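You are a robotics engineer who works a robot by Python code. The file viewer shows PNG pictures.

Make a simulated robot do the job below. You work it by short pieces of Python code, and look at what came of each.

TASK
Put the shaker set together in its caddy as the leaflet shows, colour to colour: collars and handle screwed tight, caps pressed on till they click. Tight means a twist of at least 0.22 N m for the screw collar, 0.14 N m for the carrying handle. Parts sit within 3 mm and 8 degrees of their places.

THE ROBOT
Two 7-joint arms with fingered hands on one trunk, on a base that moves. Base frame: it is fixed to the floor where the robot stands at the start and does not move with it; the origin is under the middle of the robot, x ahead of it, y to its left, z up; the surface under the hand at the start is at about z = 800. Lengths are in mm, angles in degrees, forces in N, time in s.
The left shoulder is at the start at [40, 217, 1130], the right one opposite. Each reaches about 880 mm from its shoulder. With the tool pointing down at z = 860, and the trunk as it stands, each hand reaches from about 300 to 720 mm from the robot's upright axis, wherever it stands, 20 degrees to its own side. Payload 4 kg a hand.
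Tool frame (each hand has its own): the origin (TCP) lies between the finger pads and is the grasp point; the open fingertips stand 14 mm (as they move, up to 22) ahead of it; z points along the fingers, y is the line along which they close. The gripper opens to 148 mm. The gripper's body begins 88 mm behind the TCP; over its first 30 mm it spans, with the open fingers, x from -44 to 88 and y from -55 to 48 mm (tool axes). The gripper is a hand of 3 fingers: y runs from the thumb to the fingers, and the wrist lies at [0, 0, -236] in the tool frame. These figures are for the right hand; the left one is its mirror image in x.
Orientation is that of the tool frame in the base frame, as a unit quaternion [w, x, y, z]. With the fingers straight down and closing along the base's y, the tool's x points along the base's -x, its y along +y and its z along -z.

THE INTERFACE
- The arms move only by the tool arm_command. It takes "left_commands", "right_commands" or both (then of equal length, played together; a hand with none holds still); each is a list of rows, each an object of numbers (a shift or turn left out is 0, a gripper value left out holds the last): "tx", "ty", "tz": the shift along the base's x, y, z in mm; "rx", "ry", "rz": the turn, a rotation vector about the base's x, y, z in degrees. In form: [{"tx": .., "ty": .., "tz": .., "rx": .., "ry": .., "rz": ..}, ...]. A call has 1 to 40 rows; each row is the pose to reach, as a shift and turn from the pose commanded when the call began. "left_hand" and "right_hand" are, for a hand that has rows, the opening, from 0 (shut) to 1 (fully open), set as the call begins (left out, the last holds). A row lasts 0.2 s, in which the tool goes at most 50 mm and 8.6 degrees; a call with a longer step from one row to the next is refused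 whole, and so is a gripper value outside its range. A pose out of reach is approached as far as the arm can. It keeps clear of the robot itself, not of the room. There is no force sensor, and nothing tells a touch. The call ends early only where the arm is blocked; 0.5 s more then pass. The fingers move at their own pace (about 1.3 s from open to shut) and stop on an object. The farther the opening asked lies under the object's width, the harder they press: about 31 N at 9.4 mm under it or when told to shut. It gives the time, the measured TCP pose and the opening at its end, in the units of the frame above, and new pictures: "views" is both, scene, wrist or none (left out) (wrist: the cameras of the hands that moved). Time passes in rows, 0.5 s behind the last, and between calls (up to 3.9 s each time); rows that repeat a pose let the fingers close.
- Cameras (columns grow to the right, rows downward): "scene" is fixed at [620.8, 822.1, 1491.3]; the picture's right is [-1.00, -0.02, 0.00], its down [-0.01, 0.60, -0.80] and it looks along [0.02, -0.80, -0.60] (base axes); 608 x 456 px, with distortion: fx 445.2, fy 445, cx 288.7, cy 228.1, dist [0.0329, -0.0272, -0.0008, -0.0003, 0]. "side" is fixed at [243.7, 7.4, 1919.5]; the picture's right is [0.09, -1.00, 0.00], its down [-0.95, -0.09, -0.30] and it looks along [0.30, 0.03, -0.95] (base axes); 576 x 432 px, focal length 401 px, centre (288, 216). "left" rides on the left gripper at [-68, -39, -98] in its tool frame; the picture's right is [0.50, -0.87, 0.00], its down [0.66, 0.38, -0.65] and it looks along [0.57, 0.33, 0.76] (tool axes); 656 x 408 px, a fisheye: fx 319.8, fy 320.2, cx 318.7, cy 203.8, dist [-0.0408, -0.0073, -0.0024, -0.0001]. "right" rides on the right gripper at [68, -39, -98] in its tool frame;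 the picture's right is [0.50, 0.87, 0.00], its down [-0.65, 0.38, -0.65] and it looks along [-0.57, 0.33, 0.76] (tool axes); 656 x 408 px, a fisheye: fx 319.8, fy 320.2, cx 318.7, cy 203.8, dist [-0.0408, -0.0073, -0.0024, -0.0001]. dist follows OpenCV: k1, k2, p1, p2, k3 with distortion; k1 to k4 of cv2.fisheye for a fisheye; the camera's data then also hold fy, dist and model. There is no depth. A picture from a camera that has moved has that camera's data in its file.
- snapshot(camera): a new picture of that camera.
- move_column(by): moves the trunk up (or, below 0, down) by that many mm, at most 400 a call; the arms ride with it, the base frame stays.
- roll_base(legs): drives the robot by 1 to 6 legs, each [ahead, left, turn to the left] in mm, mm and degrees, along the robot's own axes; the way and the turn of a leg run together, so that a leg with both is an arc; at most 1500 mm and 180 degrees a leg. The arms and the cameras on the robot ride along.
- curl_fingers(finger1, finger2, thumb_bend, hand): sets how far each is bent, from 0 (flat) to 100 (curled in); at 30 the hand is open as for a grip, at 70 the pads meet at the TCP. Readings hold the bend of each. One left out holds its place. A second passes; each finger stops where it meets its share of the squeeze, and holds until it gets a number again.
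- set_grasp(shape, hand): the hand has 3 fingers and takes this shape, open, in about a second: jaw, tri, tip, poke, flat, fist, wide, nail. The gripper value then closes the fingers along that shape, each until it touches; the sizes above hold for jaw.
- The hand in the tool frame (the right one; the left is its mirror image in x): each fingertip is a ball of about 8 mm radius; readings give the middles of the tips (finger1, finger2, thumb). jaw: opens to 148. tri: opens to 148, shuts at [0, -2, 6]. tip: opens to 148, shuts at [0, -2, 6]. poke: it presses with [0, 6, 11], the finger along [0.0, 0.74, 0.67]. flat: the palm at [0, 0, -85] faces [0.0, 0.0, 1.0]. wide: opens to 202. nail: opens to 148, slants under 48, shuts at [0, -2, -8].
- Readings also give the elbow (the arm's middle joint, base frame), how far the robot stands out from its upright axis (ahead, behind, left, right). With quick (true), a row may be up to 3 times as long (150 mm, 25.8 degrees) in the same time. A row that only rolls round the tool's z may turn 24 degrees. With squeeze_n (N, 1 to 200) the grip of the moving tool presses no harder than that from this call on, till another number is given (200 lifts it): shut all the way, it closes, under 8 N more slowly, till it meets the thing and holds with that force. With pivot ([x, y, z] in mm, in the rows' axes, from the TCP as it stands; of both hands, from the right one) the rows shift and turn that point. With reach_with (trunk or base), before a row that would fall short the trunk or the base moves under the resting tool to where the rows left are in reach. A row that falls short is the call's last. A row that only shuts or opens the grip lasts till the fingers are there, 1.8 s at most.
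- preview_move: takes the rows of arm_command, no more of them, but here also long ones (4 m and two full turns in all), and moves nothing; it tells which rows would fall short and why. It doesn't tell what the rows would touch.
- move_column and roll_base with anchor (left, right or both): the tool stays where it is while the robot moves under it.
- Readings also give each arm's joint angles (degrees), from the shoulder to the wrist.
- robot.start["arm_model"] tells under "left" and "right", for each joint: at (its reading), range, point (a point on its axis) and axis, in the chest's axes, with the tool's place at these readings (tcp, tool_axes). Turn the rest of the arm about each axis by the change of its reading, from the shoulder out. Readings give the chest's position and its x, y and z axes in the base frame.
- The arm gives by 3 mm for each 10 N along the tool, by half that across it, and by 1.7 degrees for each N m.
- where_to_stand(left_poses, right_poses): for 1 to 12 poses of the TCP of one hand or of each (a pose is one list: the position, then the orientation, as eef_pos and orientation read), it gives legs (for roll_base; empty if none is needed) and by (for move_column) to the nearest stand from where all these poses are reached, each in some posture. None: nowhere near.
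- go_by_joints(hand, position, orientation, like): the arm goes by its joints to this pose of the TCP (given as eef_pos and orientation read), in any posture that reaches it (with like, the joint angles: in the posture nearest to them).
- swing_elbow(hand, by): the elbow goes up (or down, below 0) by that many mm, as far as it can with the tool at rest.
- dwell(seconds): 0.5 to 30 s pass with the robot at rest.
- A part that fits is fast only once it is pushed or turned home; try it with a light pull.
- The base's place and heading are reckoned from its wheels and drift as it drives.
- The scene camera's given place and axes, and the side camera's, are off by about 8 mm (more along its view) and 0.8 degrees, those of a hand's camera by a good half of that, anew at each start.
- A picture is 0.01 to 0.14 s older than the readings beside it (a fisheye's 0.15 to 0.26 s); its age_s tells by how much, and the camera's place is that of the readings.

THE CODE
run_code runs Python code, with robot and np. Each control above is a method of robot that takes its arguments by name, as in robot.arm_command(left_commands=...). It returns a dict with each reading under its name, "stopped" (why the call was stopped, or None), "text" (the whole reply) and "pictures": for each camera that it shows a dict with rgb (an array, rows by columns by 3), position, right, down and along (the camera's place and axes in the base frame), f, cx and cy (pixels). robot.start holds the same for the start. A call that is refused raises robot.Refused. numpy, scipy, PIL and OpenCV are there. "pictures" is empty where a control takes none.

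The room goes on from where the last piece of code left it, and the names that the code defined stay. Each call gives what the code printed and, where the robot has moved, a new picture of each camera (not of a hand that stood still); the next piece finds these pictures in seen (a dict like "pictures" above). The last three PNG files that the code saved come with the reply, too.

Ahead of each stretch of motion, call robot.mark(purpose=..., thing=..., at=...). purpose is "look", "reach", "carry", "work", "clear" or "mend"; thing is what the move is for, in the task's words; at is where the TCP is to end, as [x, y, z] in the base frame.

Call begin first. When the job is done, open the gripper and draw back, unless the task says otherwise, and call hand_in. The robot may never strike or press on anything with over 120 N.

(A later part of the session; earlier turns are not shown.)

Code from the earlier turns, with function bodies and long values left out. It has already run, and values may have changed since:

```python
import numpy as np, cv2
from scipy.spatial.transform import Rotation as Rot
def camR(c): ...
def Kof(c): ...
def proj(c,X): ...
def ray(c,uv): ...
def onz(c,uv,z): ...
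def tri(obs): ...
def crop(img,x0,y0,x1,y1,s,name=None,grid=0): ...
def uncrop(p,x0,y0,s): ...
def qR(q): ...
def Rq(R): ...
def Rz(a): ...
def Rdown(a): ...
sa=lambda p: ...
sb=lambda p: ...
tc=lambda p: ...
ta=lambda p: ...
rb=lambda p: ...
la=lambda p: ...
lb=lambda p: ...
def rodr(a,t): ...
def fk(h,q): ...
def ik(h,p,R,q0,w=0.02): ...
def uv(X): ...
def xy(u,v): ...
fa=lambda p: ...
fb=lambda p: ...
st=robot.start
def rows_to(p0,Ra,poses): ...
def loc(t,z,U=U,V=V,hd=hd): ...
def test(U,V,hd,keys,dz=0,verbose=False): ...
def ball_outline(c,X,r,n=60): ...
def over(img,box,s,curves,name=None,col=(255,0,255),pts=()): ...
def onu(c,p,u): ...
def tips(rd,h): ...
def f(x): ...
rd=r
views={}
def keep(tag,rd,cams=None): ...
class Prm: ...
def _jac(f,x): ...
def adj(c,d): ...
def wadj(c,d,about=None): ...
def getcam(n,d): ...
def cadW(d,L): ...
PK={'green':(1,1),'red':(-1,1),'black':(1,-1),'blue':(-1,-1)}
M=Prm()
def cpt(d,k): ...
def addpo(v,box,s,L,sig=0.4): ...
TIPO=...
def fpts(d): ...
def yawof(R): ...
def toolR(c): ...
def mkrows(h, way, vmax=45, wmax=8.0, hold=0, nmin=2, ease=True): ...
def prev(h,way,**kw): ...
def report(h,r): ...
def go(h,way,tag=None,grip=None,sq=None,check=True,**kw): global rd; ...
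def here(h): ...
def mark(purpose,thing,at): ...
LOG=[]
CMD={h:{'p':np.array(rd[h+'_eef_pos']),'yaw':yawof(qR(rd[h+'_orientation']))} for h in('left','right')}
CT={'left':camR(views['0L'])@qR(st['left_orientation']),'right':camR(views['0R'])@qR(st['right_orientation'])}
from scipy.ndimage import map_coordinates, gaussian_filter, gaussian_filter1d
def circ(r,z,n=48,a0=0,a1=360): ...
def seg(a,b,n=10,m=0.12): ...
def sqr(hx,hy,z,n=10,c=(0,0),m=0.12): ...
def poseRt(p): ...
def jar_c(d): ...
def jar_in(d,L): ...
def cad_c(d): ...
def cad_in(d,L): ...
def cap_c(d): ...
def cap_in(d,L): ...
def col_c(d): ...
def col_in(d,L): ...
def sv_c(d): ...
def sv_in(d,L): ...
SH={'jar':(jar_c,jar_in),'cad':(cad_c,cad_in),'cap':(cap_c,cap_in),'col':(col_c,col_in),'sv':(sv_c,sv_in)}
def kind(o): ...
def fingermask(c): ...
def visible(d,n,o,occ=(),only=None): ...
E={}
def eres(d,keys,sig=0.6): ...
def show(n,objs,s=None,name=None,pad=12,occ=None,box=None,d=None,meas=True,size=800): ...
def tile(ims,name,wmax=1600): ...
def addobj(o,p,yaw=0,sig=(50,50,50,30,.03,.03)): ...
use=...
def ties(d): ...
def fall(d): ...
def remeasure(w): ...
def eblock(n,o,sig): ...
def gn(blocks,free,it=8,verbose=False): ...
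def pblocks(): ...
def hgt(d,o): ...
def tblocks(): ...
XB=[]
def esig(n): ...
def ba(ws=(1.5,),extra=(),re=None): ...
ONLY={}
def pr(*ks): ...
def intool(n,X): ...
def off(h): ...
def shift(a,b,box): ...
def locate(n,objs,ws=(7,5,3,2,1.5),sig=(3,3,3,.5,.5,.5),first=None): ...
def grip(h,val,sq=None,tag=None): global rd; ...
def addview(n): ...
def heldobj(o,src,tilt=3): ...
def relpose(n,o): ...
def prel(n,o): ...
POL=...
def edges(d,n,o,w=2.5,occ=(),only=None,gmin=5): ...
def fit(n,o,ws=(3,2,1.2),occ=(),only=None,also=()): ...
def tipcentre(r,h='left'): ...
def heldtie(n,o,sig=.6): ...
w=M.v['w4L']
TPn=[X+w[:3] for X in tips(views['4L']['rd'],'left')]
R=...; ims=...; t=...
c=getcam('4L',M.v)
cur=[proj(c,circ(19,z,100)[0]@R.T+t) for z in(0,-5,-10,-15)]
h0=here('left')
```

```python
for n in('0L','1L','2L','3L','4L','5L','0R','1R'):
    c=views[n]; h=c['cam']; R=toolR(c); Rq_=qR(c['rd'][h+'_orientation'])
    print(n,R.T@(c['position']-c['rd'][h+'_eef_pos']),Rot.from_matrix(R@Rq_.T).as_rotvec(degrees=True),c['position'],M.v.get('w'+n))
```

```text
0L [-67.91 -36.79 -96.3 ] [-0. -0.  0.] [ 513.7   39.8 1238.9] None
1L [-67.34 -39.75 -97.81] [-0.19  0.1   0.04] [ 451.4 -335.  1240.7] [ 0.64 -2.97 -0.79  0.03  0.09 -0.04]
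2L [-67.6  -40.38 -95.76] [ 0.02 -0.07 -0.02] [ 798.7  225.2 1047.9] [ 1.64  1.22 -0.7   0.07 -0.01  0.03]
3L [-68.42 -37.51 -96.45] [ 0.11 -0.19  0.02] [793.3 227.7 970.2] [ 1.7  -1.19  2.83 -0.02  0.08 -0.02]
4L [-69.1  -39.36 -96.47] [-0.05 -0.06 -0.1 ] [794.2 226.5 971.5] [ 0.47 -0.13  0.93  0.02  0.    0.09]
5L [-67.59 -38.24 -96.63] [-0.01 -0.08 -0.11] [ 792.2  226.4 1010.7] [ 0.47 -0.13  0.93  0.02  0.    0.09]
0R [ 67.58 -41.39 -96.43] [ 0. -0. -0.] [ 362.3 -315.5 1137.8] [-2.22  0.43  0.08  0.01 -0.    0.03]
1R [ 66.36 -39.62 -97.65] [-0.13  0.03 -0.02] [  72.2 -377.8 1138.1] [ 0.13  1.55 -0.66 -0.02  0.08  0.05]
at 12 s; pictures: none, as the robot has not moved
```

```python
CN={'left':np.array([-68,-39,-98.]),'right':np.array([68,-39,-98.])}
def rebase(n,p,yaw):
    c=views[n]; h=c['cam']; R=Rdown(yaw)
    if 'given' not in c: c['given']=(c['position'].copy(),camR(c).copy(),list(c['rd'][h+'_eef_pos']))
    c['position']=np.array(p)+R@CN[h]; c['right'],c['down'],c['along']=CT[h]@R.T; c['rd'][h+'_eef_pos']=[float(a) for a in p]; c['rd'][h+'_orientation']=Rq(R); c['yaw']=yaw
def addview(n): M.add('w'+n,np.zeros(6),[.8,.8,1.2,.12,.12,.15])
def keep(tag,rd,cams=None):
    for k,c in (cams or seen).items():
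        c=dict(c); c['rd']={a:b for a,b in rd.items() if a not in('pictures','text')}; c['cam']=k; n=tag+k[0].upper() if k!='side' else tag+'T'; views[n]=c
        if k in('left','right'): rebase(n,CMD[k]['p'],CMD[k]['yaw']); addview(n)
old={n:getcam(n,M.v)['position'] for n in('1L','2L','3L','4L','5L')}
for n,(p,y) in {'1L':([452.7,-256.8,1142.9],-60.414),'2L':(LOG[0][0]['p'],40.6),'3L':(LOG[1][0]['p'],40.6),'4L':(LOG[2][0]['p'],40.6),'5L':(LOG[3][0]['p'],40.6)}.items():
    rebase(n,p,y); addview(n); M.v['w'+n][:3]=old[n]-getcam(n,M.v)['position']
TIPO=[t for t in TIPO if t[0]!='1L']+[]
M.prior['dleft']=(np.zeros(6),np.array([3,3,3,.45,.45,.45]))
locate('5L',['jar:blue','cap:black','col:blue','col:green'],ws=(4,3,2,1.5))
M.v['jar:h5'][:3]=M.v['jar:h4'][:3]+getcam('5L',M.v)['position']-getcam('4L',M.v)['position']; fit('5L','jar:h5',(4,3,2,1.2))
use['5L']=['jar:h5','jar:blue','cap:black','col:blue','col:green']; ONLY['5L','cap:black']=['top']
XB[:]=[heldtie('4L','jar:h4'),heldtie('5L','jar:h5')]
print(ba((1.5,1.2))); pr('dleft','w1L','w2L','w3L','w4L','w5L','jdim','floor','cad:','jar:green','jar:h4'); prel('4L','jar:h4'); prel('5L','jar:h5')
def camtool(h='left'):
    d=M.v['d'+h]; return CN[h]+CT[h].T@d[:3]
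print(camtool())
```

```text
w5L [ 2.32  1.83 -1.03  0.02 -0.02 -0.14] [0.13 0.23 0.18 0.04 0.09 0.03]
fit 5L jar:h5 [717.77 212.07 910.84  58.78   0.24  -0.42] sd [0.14 0.06 0.19 0.27 0.12 0.13] n 143 mad 0.18
692.0285990304857
dleft [ 1.7   0.3   4.66  0.74 -0.44  0.26] [0.48 0.87 0.9  0.08 0.09 0.1 ]
w1L [-0.49 -1.4  -1.69  0.01  0.14  0.07] [0.66 0.66 0.74 0.09 0.09 0.07]
w2L [ 0.55 -0.58 -0.98  0.02  0.    0.02] [0.41 0.41 0.55 0.06 0.08 0.07]
w3L [0.27 0.19 1.97 0.08 0.12 0.  ] [0.4  0.4  0.56 0.06 0.08 0.07]
w4L [ 0.04  0.16  1.22  0.03  0.   -0.01] [0.4  0.41 0.56 0.06 0.08 0.07]
w5L [ 0.46  0.53 -1.02 -0.   -0.06 -0.04] [0.4  0.43 0.56 0.07 0.09 0.07]
jdim [18.64 15.89 15.1  22.3  22.89 71.22 21.55 46.85 22.99] [0.06 0.05 0.14 0.08 0.14 0.22 0.2  0.23 0.11]
floor [804.47] [1.16]
cad: [ 409.89 -378.43  833.35  -22.93    0.01   -0.01] [0.87 0.89 1.18 0.11 0.03 0.03]
jar:green [712.32 211.22 875.77  57.2   -0.    -0.  ] [0.55 0.55 1.13 0.22 0.03 0.03]
jar:h4 [715.24 211.05 875.78  58.2    0.03  -0.1 ] [0.56 0.56 1.16 0.3  0.13 0.16]
in tool [ 0.34  0.41 -1.26] axis [ 0.06  0.07 -0.  ] yaw 17.61
in tool [ 0.48  0.4  -1.05] axis [ 0.49  0.1  -0.  ] yaw 18.34
[-64.31 -38.83 -94.68]
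at 12 s; pictures: none, as the robot has not moved
```

```python
def pocket(k,z=0):
    R,t=poseRt(M.v['cad:']); a=M.v['cdim']; return R@np.array([PK[k][0]*a[2],PK[k][1]*a[3],z])+t
pk=pocket('green'); yw=M.v['cad:'][3]+90-18.34
way=[(*xy(640,420),965,41),(*xy(690,230),985,43),(*xy(650,0),975,46),(pk[0]+6,pk[1]+12,945,yw),(pk[0],pk[1],924,yw)]
print(uv(mkrows('left',way)[1]).T, mkrows('left',way)[1][:,2])
go('left',way,tag='6');
```

```text
[[ 590.71  619.39  641.84  655.76  667.38  677.37  685.91  692.23  692.11  686.73  677.63  665.78  651.84  632.87  609.03  585.49  571.88  571.7 ]
 [ 464.52  446.18  415.5   376.15  335.71  294.66  253.17  211.25  168.88  126.85   85.48   44.82    4.88  -32.78  -67.44 -101.63 -135.72 -143.71]] [923.84 949.06 966.06 973.5  978.85 982.56 984.65 984.91 984.12 982.7  980.76 978.33 975.4  971.7  966.36 957.76 938.96 924.  ]
t 17.0 stop None pos [ 471.9 -350.9  924.1] err [-0.06  2.3   0.1 ] rot err [ 0.05 -0.1   0.04] yaw 48.73 gap 43.8
   q [89.9, 16.8, -84.1, 84.6, -130.5, 117.8, 47.3] tips [[-24.1, 14.3, 5.6], [26.0, 14.9, 6.3], [0.1, -27.1, 4.4]] elbow [617.5, -110.0, 1135.2] chest z 1131.4
at 17 s; pictures: scene, left, side
```

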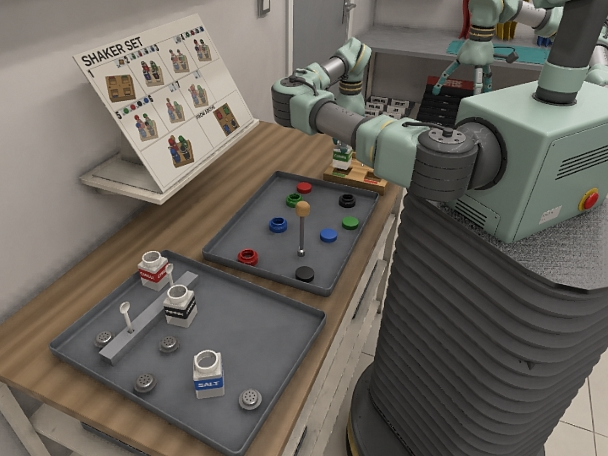

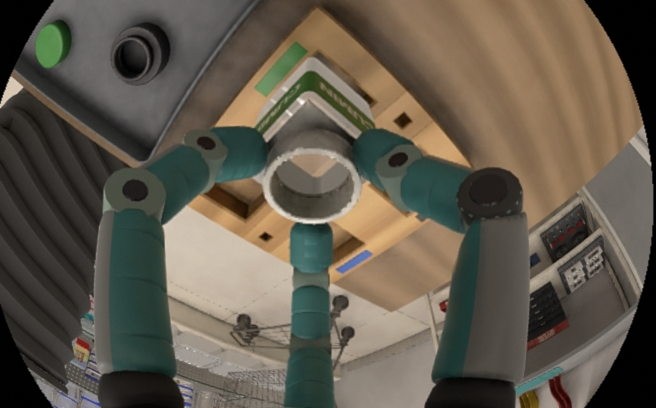

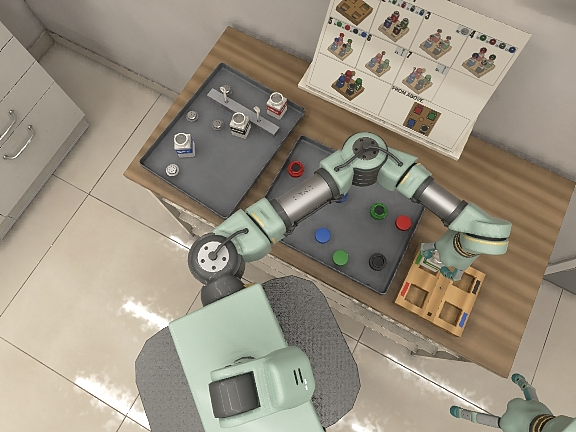

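```python
def carry_pose(o_new,n_new,o_old,n_old,tilt=3):
    R,t=relpose(n_old,o_old); c=views[n_new]; w=M.v['w'+n_new]; Rt=Rot.from_rotvec(np.radians(w[3:])).as_matrix()@toolR(c)
    X=np.array(c['rd'][c['cam']+'_eef_pos'])+w[:3]+Rt@t; Q=Rt@R; yw=np.degrees(np.arctan2(Q[1,0],Q[0,0])); tl=Rot.from_matrix(Q@Rz(-yw)).as_rotvec(degrees=True)
    M.add(o_new,[*X,yw,tl[0],tl[1]],[50,50,50,30,tilt,tilt])
def locate(n,objs,ws=(7,5,3,2,1.5),occ=(),sig=(3,3,3,.3,.3,.3)):
    old=M.prior['w'+n]; M.prior['w'+n]=(np.zeros(6),np.array(sig,float))
    for i,w in enumerate(ws):
        for o in objs: E[n,o]=edges(M.v,n,o,w,occ=[q for q in objs if kind(q) in('jar','cad')]+list(occ),only=ONLY.get((n,o)))
        gn([eblock(n,o,max(.8,w/1.5)) for o in objs if E[n,o]],['w'+n],8)
    M.prior['w'+n]=old; pr('w'+n)
carry_pose('jar:h6','6L','jar:h5','5L')
locate('6L',['cad:','col:black','cap:green'],occ=['jar:h6'])
carry_pose('jar:h6','6L','jar:h5','5L'); fit('6L','jar:h6',(3,2,1.2)); prel('6L','jar:h6')
tile([show('6L',['cad:','jar:h6'],s=4),show('6L',['col:black','cap:green'],s=3)],'a.png',1800)
```

```text
w6L [3.89 5.55 0.52 0.07 0.05 0.06] [0.24 0.24 0.27 0.09 0.15 0.05]
fit 6L jar:h6 [ 475.22 -347.51  925.63   66.85   -0.08   -0.64] sd [0.12 0.06 0.17 0.28 0.12 0.13] n 151 mad 0.14
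in tool [ 0.31  0.57 -1.11] axis [ 0.33  0.62 -0.  ] yaw 18.05
at 17 s; pictures: a.png
```

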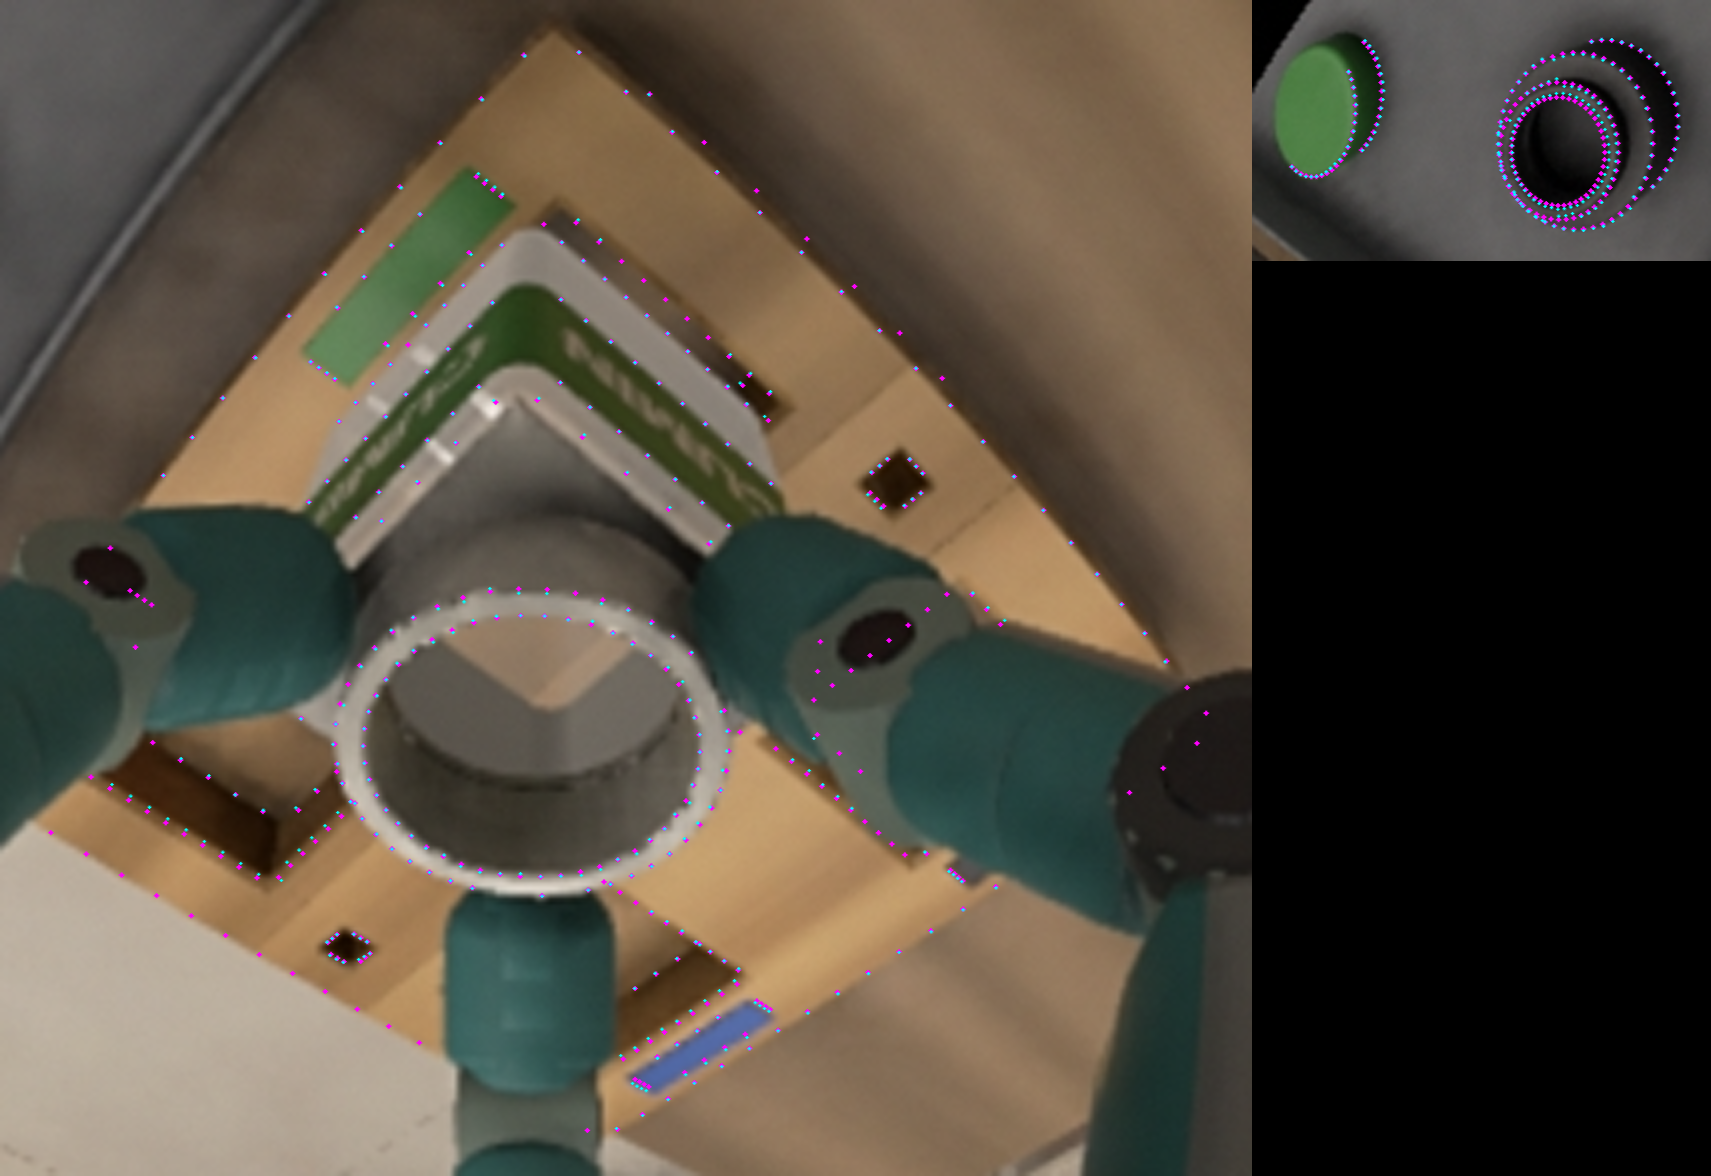

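```python
use['6L']=['jar:h6','cad:','col:black','cap:green']; XB.append(heldtie('6L','jar:h6'))
for n in('1L','6L'): M.prior['w'+n]=(np.zeros(6),np.array([2,2,2,.2,.2,.2]))
print(ba((1.5,1.2))); pr('dleft','w1L','w2L','w3L','w4L','w5L','w6L','jdim','cdim','cdim2','floor','cad:','jar:h6'); prel('6L','jar:h6'); print(camtool())
def jarbot(o):
    R,t=poseRt(M.v[o]); return t+R@np.array([0,0,-M.v['jdim'][5]])
print(jarbot('jar:h6'),pocket('green'),pocket('green')-jarbot('jar:h6'))
tile([show('6L',['cad:','jar:h6'],box=(245,20,430,150),s=8)],'a.png',1800)
```

```text
752.6636372042371
dleft [ 1.69  0.36  4.77  0.76 -0.41  0.29] [0.4  0.86 0.89 0.08 0.09 0.1 ]
w1L [-1.46 -4.21 -1.73  0.11  0.21  0.09] [0.99 0.95 0.84 0.11 0.12 0.07]
w2L [ 0.59 -0.74 -1.09 -0.01 -0.01  0.02] [0.41 0.41 0.56 0.06 0.08 0.07]
w3L [ 0.28  0.03  1.61  0.05  0.11 -0.  ] [0.4  0.4  0.56 0.06 0.08 0.07]
w4L [ 0.06  0.    0.87  0.01 -0.01 -0.01] [0.4  0.42 0.56 0.06 0.08 0.07]
w5L [ 0.49  0.36 -1.22 -0.03 -0.07 -0.04] [0.4  0.43 0.57 0.06 0.09 0.07]
w6L [ 3.22  3.3  -0.09  0.15  0.01  0.06] [0.93 0.98 0.65 0.1  0.13 0.1 ]
jdim [18.68 15.95 15.22 22.41 22.93 71.59 21.66 47.03 23.05] [0.05 0.05 0.13 0.07 0.13 0.23 0.19 0.23 0.1 ]
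cdim [91.38 91.36 47.59 47.55 23.84 75.53 19.06 30.67] [0.21 0.23 0.12 0.15 0.09 0.24 0.28 0.68]
cdim2 [19.94  4.86 81.51  4.46] [0.12 0.12 0.22 0.12]
floor [803.42] [1.16]
cad: [ 408.76 -380.67  832.03  -22.98    0.     -0.  ] [0.93 1.01 1.16 0.1  0.03 0.03]
jar:h6 [ 474.13 -349.83  924.65   66.85    0.04   -0.7 ] [0.92 0.96 1.15 0.3  0.16 0.19]
in tool [ 0.64  0.84 -0.74] axis [ 0.38  0.6  -0.  ] yaw 18.06
[-64.22 -38.77 -94.63]
[ 475.   -349.78  853.07] [ 471.14 -355.48  832.03] [ -3.86  -5.7  -21.04]
at 17 s; pictures: a.png
```

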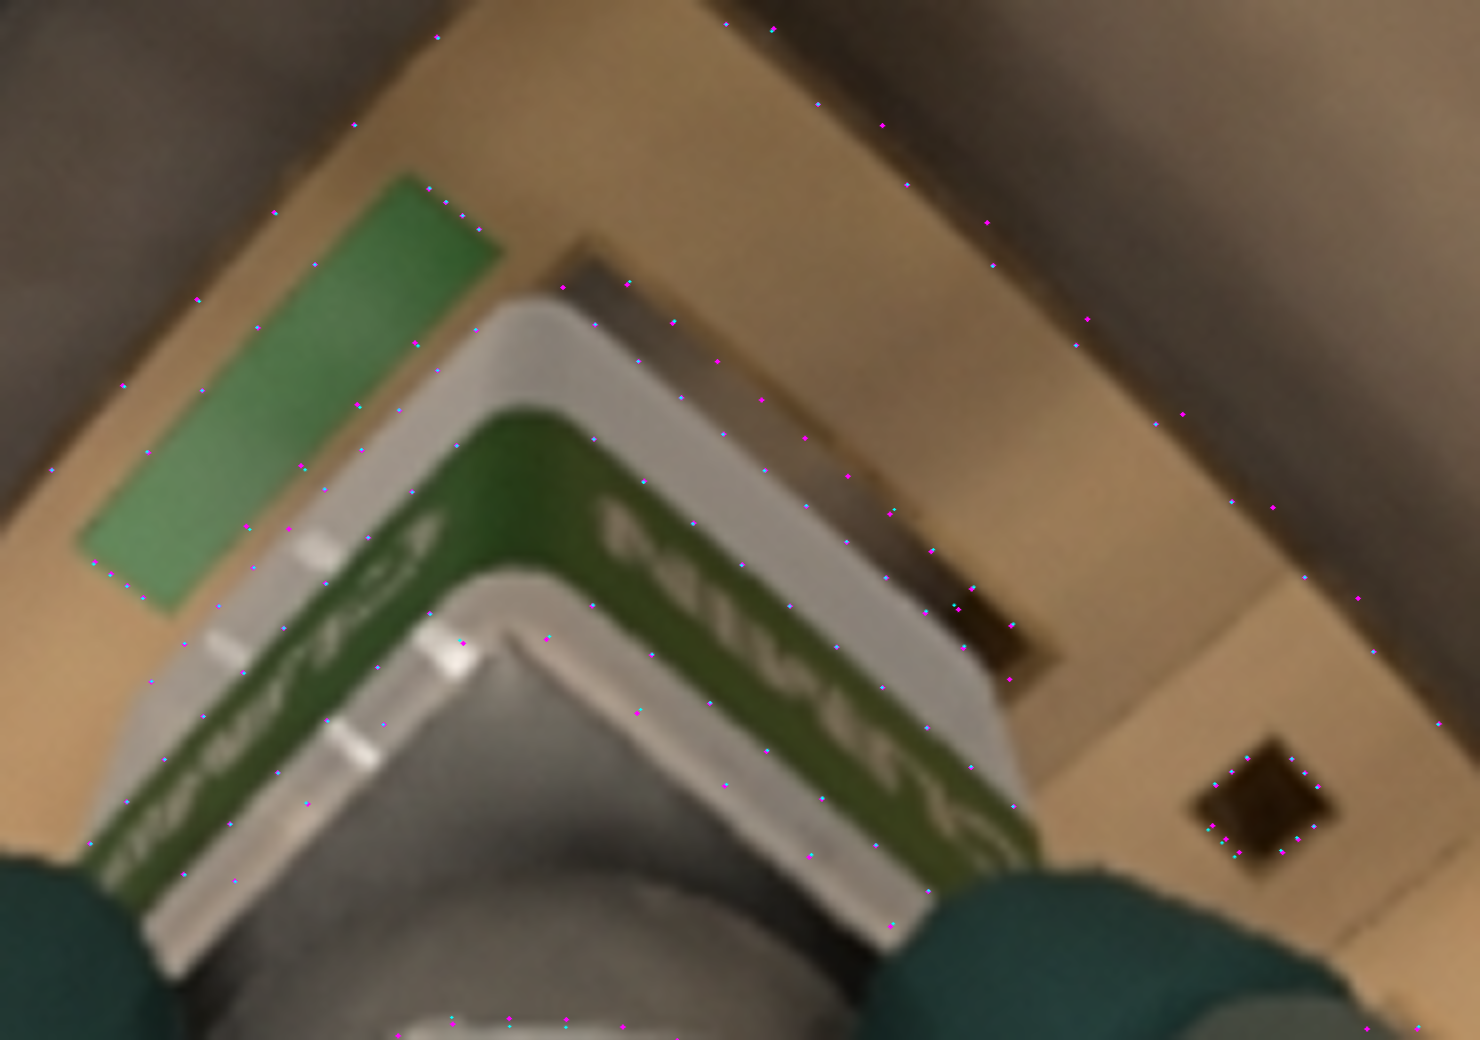

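```python
h0=here('left')
go('left',[(h0[0]-3.7,h0[1]-5.7,h0[2]-16,h0[3]+0.15)],tag='7',vmax=12)
M.v['w7L']=M.v['w6L'].copy(); carry_pose('jar:h7','7L','jar:h6','6L')
locate('7L',['cad:','col:black'],ws=(3,2,1.5),occ=['jar:h7'])
carry_pose('jar:h7','7L','jar:h6','6L'); fit('7L','jar:h7',(2,1.2)); prel('7L','jar:h7')
print(pocket('green')-jarbot('jar:h7'),M.v['jar:h7'][3]-M.v['cad:'][3])
tile([show('7L',['cad:','jar:h7'],box=(200,10,480,280),s=4)],'a.png',1800)
```

```text
t 18.0 stop None pos [ 469.1 -355.9  908.9] err [0.84 3.   0.9 ] rot err [ 0.05 -0.1  -0.11] yaw 48.88 gap 43.8
   q [88.4, 15.8, -84.5, 83.1, -131.2, 116.3, 47.6] tips [[-24.1, 14.3, 5.6], [26.0, 14.9, 6.3], [0.1, -27.1, 4.4]] elbow [611.2, -112.5, 1126.2] chest z 1131.4
w7L [ 4.19  4.09  1.23  0.19  0.   -0.09] [0.2  0.22 0.25 0.1  0.14 0.06]
fit 7L jar:h7 [ 471.46 -354.73  910.03   66.84    0.06   -0.64] sd [0.12 0.06 0.17 0.27 0.12 0.13] n 151 mad 0.15
in tool [ 0.59  0.79 -0.79] axis [ 0.33  0.57 -0.  ] yaw 18.05
[-1.13 -0.83 -6.41] 89.82272296391426
at 18 s; pictures: scene, left, side, a.png
```

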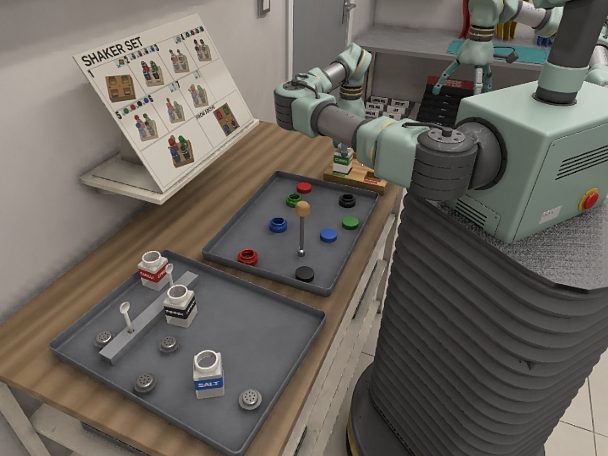

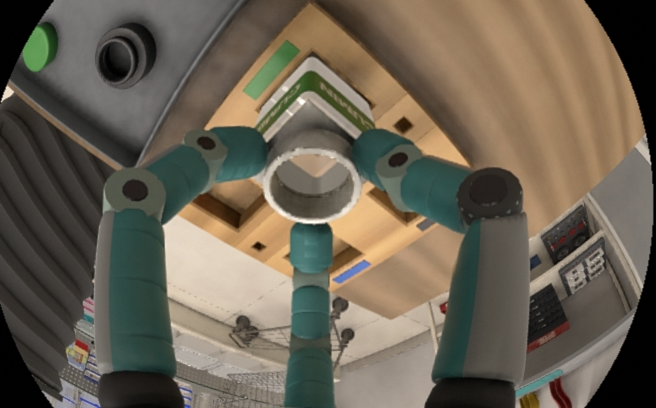

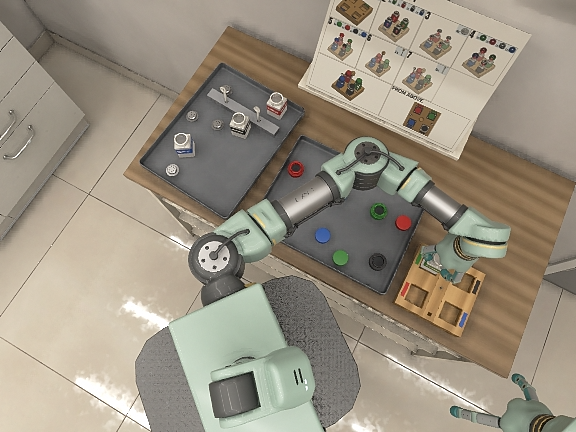

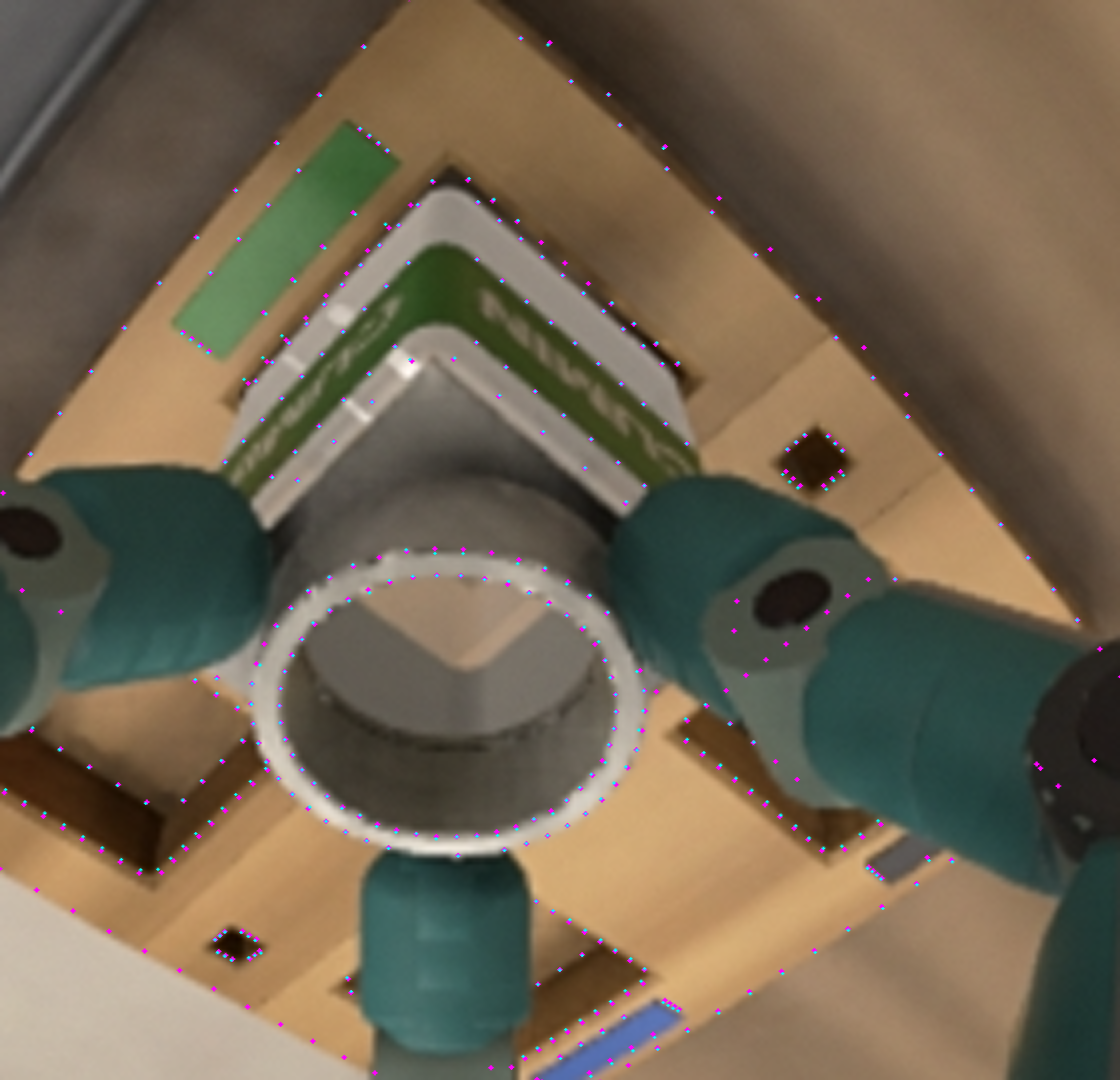

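```python
h0=here('left')
go('left',[(h0[0]-1.0,h0[1]-0.8,h0[2]-4,h0[3]),(h0[0]-1.0,h0[1]-0.8,h0[2]-27,h0[3])],tag='8',vmax=8)
M.v['w8L']=M.v['w7L'].copy(); carry_pose('jar:h8','8L','jar:h7','7L')
locate('8L',['cad:','col:black'],ws=(4,3,2,1.5),occ=['jar:h8'])
carry_pose('jar:h8','8L','jar:h7','7L'); fit('8L','jar:h8',(3,2,1.2),occ=['cad:']); prel('8L','jar:h8')
print(pocket('green')-jarbot('jar:h8'),M.v['jar:h8'][3]-M.v['cad:'][3])
tile([show('8L',['cad:','jar:h8'],box=(200,10,480,280),s=4)],'a.png',1800)
```

```text
t 19.4 stop None pos [ 467.9 -358.3  884.8] err [0.64 1.4  3.8 ] rot err [-0.15  0.06  0.04] yaw 48.88 gap 43.8
   q [85.9, 15.6, -84.9, 82.9, -132.3, 114.0, 48.6] tips [[-24.5, 13.2, 5.1], [25.6, 15.3, 5.0], [0.1, -27.1, 4.4]] elbow [612.3, -113.3, 1109.7] chest z 1130.3
w8L [ 3.83  3.63  4.73  0.23  0.11 -0.17] [0.14 0.18 0.2  0.09 0.12 0.06]
fit 8L jar:h8 [ 470.27 -355.96  886.52   66.52    0.     -0.24] sd [0.13 0.07 0.18 0.32 0.19 0.18] n 128 mad 0.20
in tool [ 0.46  0.69 -0.79] axis [ 0.06  0.41 -0.  ] yaw 17.81
[ 0.57  0.47 17.1 ] 89.50060546449829
at 19 s; pictures: scene, left, side, a.png
```

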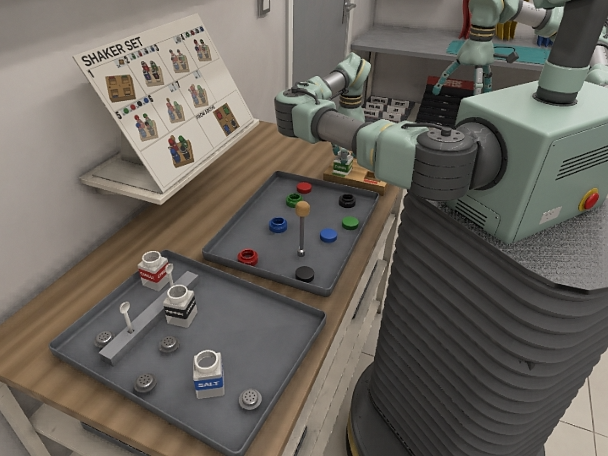

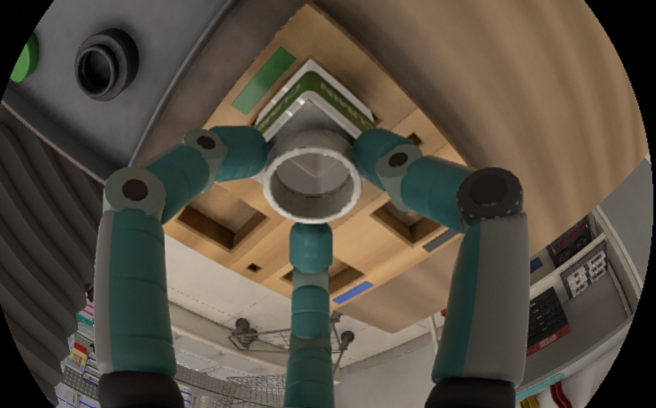

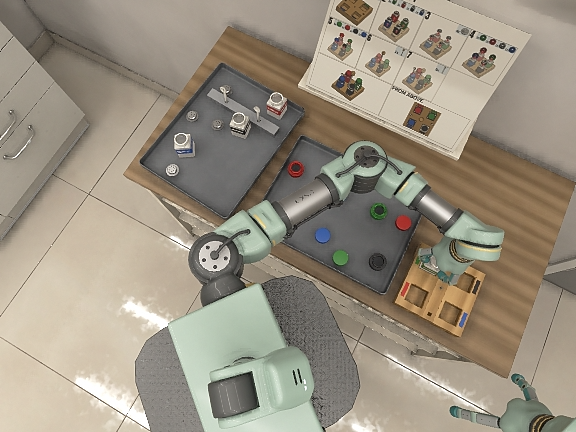

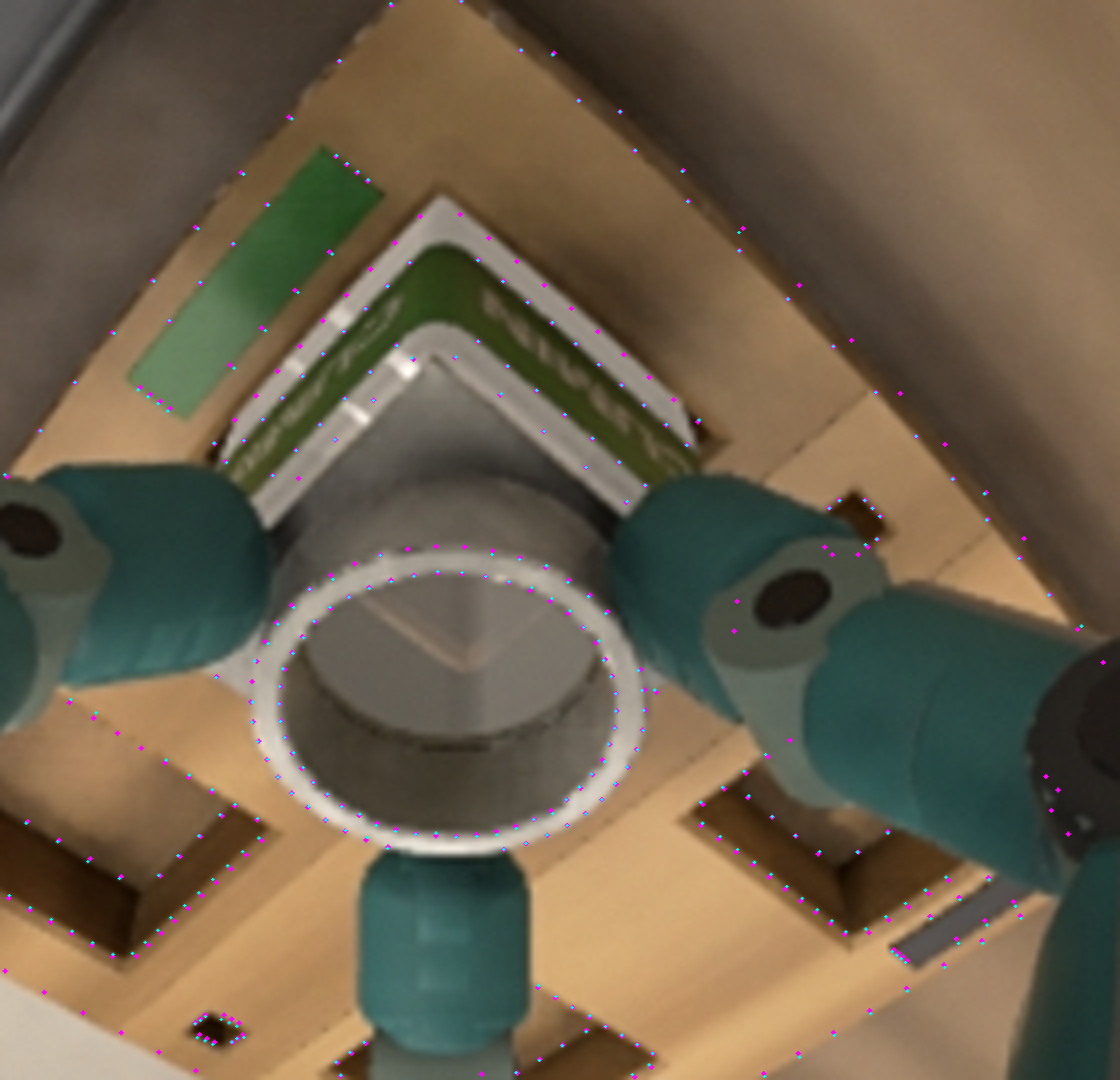

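```python
use['7L']=['jar:h7','cad:','col:black']; M.prior['w7L']=(np.zeros(6),np.array([3,3,3,.2,.2,.2]))
def go2(h,pre,way,tag=None,grip=None,sq=None,**kw):
    # pre: rows given one by one (x,y,z,yaw), then a spline through way
    global rd
    c0=dict(CMD[h]); W0=np.r_[c0['p'],c0['yaw']]
    CMD[h]={'p':np.array(pre[-1][:3],float),'yaw':float(pre[-1][3])}
    Pn=np.vstack([np.array(pre,float)]+([mkrows(h,way,**kw)[1]] if way else [])); CMD[h]=c0
    return run(h,Pn,tag,grip,sq)
def run(h,Pn,tag=None,grip=None,sq=None,check=True):
    global rd
    W0=np.r_[CMD[h]['p'],CMD[h]['yaw']]; Pn=np.array(Pn,float)
    rows=[dict(tx=float(p[0]-W0[0]),ty=float(p[1]-W0[1]),tz=float(p[2]-W0[2]),rz=float(p[3]-W0[3])) for p in Pn]
    if check:
        t=robot.preview_move(**{h+'_commands':rows})['text']
        assert t.startswith('every row'),t
    a={h+'_commands':rows}
    if grip is not None: a[h+'_hand']=float(grip)
    if sq is not None: a['squeeze_n']=sq
    if tag: a['views']='wrist'
    r=robot.arm_command(**a); rd=r
    CMD[h]={'p':Pn[-1,:3].copy(),'yaw':float(Pn[-1,3])}
    report(h,r); LOG.append((dict(CMD[h]),{k:v for k,v in r.items() if k not in('pictures','text')}))
    if r['stopped']: print(r['text']); raise RuntimeError('stopped')
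    if tag: keep(tag,r,r['pictures'])
    return r
def grip(h,val,sq=None,tag=None): return run(h,[here(h)],tag,val,sq,check=False)
def up(dz,h='left'): a=here(h); return (a[0],a[1],a[2]+dz,a[3])
g=M.v['jar:red']; print(g,uv(g[:3]))
mark('clear','green jar',up(60))
go2('left',[up(2.5),up(3.5),up(4)],[up(45)],grip=0.42,vmax=25)
way=[(*xy(640,0),975,49),(*xy(685,230),985,50),(*xy(715,400),972,50.5),(*xy(765,450),958,50.7),(g[0],g[1],950,50.7)]
mark('reach','red jar',[g[0],g[1],875])
go('left',way,tag='9');
```

```text
[909.69 106.3  875.    65.93  -0.    -0.  ] [798.21 449.12]
t 21.0 stop None pos [ 468.1 -358.   926.7] err [0.84 1.7  0.7 ] rot err [-0.1  -0.05 -0.11] yaw 48.88 gap 63.4
   q [90.7, 15.5, -84.6, 82.6, -129.7, 117.3, 46.9] tips [[-34.7, 19.1, 5.6], [34.7, 19.4, 6.0], [-0.4, -39.6, 5.3]] elbow [611.7, -114.7, 1136.7] chest z 1132.4
t 25.1 stop None pos [911.7 108.4 949.7] err [ 2.01  2.1  -0.3 ] rot err [ 0.21  0.1  -0.13] yaw 50.7 gap 63.1
   q [100.5, 87.5, -89.9, 77.8, -135.6, 124.9, -32.6] tips [[-34.7, 19.1, 5.6], [34.7, 19.4, 6.0], [-0.4, -39.6, 5.3]] elbow [712.7, 307.9, 1137.3] chest z 1129.4
at 25 s; pictures: scene, left, side
```

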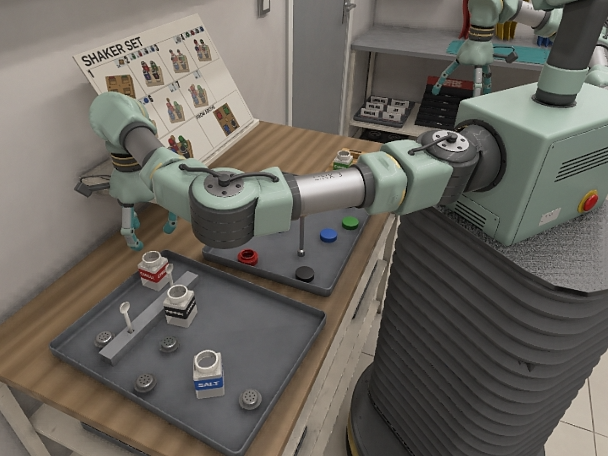

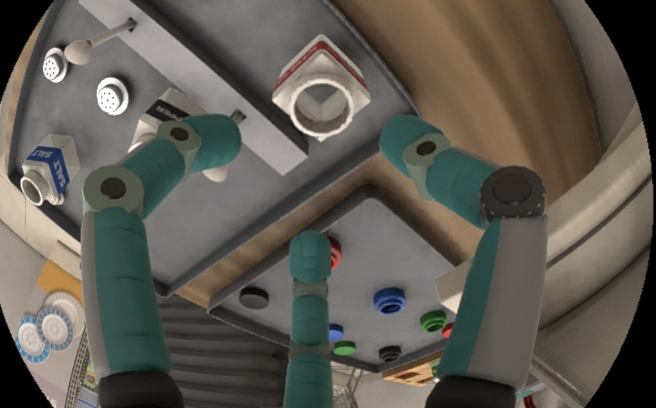

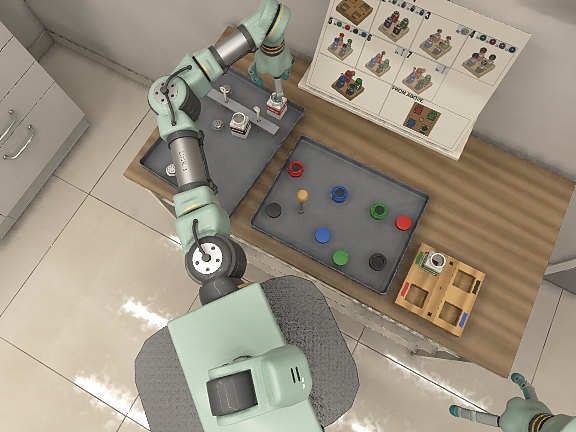

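```python
def search(n,objs,rng=8,step=2,zs=(0,),occ=()):
    # coarse search of the view's shift by summed edge strength
    c=views[n]; a=gaussian_filter(c['rgb'].astype(float),(1.2,1.2,0)); gy,gx=np.gradient(a,axis=(0,1))
    base=M.v['w'+n].copy(); Xs=[];Ns=[];Ps=[]
    for o in objs:
        R,t=poseRt(M.v[o]); K=SH[kind(o)][0](M.v); cam=getcam(n,M.v)
        for nm,(idx,p,nn) in visible(M.v,n,o,occ,ONLY.get((n,o))).items():
            if not len(idx): continue
            L,Tg,_=K[nm]; sg=np.sign(((proj(cam,(L[idx]+0.05*np.cross(Tg[idx],[0,0,1]))@R.T+t)-p[idx])*nn[idx]).sum(1))
            Xs.append(L[idx]@R.T+t); Ns.append(nn[idx]); Ps.append(sg*POL.get(kind(o),{}).get(nm,0))
    X=np.vstack(Xs); Nn=np.vstack(Ns); Po=np.concatenate(Ps); cam=getcam(n,M.v); best=(-1,None)
    for dz in zs:
      for dx in np.arange(-rng,rng+.1,step):
        for dy in np.arange(-rng,rng+.1,step):
            p=proj(cam,X-[dx,dy,dz]); i=np.clip(np.round(p).astype(int),0,[a.shape[1]-1,a.shape[0]-1])
            G=gx[i[:,1],i[:,0]]*Nn[:,:1]+gy[i[:,1],i[:,0]]*Nn[:,1:]; g=np.sqrt(np.linalg.norm(G,axis=1)); g=np.where(Po*G.sum(1)<0,0,g)
            if g.sum()>best[0]: best=(g.sum(),np.array([dx,dy,dz]))
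    M.v['w'+n][:3]+=best[1]; return best[1]
print(search('9L',['jar:red'],10,1,(-2,0,2)))
locate('9L',['jar:red'],ws=(2,1.5))
tile([show('9L',['jar:red']),show('9L',['jar:blue'],size=500),show('9L',['cap:black','col:blue','col:green','cap:green','col:black'],s=4)],'a.png',1800)
prel('9L','jar:red')
```

```text
[ 0.  4. -2.]
w9L [ 0.29  4.26 -1.75  0.08  0.08  0.01] [0.36 0.28 0.48 0.17 0.17 0.24]
in tool [ 3.51 -2.62 73.24] axis [-0.02  0.11 -0.  ] yaw 15.22
at 25 s; pictures: a.png
```

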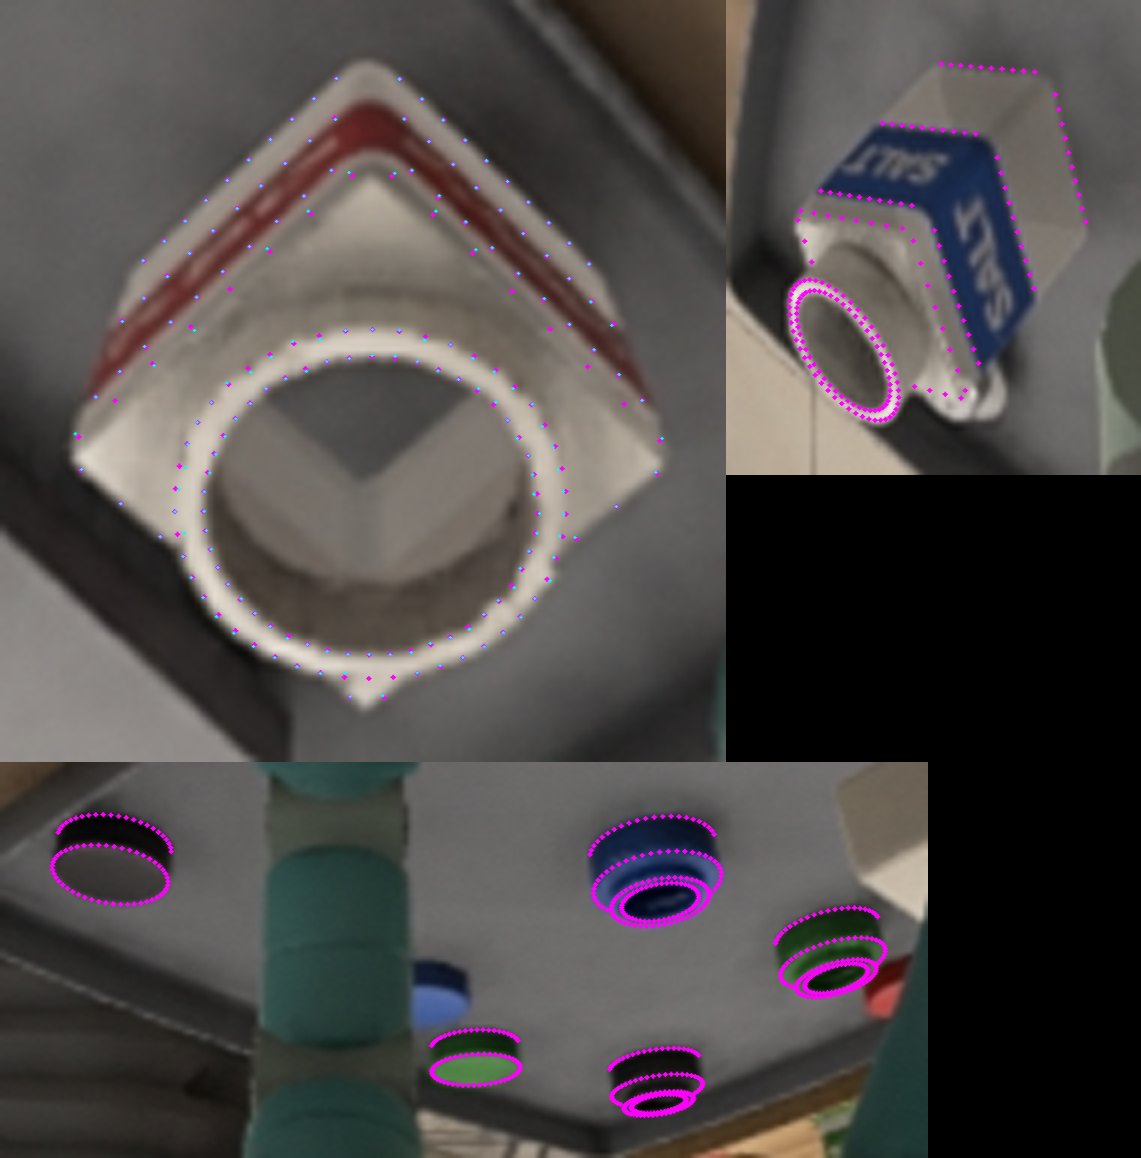

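```python
HC=np.array([0.5,0.6,0])
def cmd_for(n,X,yaw,dz=0):
    # command that puts the grip centre on X, by the offset seen in view n
    return np.array(X[:3])-M.v['w'+n][:3]-Rdown(yaw)@HC+[0,0,dz]
g=M.v['jar:red']; yw=50.7; t=cmd_for('9L',g,yw,-3.0); print(t)
go('left',[(t[0],t[1],915,yw),(*t,yw)],vmax=30)
grip('left',0,15,'10')
M.v['w10L']=M.v['w9L']+[0,0,2,0,0,0]
heldobj('jar:h10','jar:red'); fit('10L','jar:h10',(6,4,3,2,1.2)); prel('10L','jar:h10'); print(tipcentre(rd))
show('10L',['jar:h10'],name='a.png');
```

```text
[910.18 102.04 873.75]
t 26.5 stop None pos [913.2 106.1 874. ] err [3.02 4.06 0.25] rot err [ 0.15 -0.05 -0.13] yaw 50.7 gap 63.1
   q [89.8, 87.8, -93.2, 78.5, -122.3, 104.5, -21.1] tips [[-34.7, 19.1, 5.6], [34.7, 19.4, 6.0], [-0.4, -39.6, 5.3]] elbow [712.7, 305.8, 1129.0] chest z 1129.4
t 27.8 stop None pos [912.2 103.3 876.2] err [2.02 1.26 2.45] rot err [-0.1  -0.05 -0.13] yaw 50.7 gap 46.5
   q [89.9, 87.8, -93.2, 78.6, -122.3, 104.7, -21.1] tips [[-24.9, 14.1, 4.9], [24.3, 13.7, 5.1], [-0.3, -29.3, 5.0]] elbow [712.7, 305.8, 1129.0] chest z 1129.5
fit 10L jar:h10 [911.78 106.3  875.22  66.67  -0.03   0.52] sd [0.12 0.07 0.19 0.29 0.12 0.13] n 147 mad 0.18
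in tool [-0.82 -1.01 -1.22] axis [-0.37 -0.27 -0.  ] yaw 15.97
(array([-0.42, -0.7 ]), np.float64(28.60487575241665), np.float64(5.0))
at 28 s; pictures: scene, left, side, a.png
```

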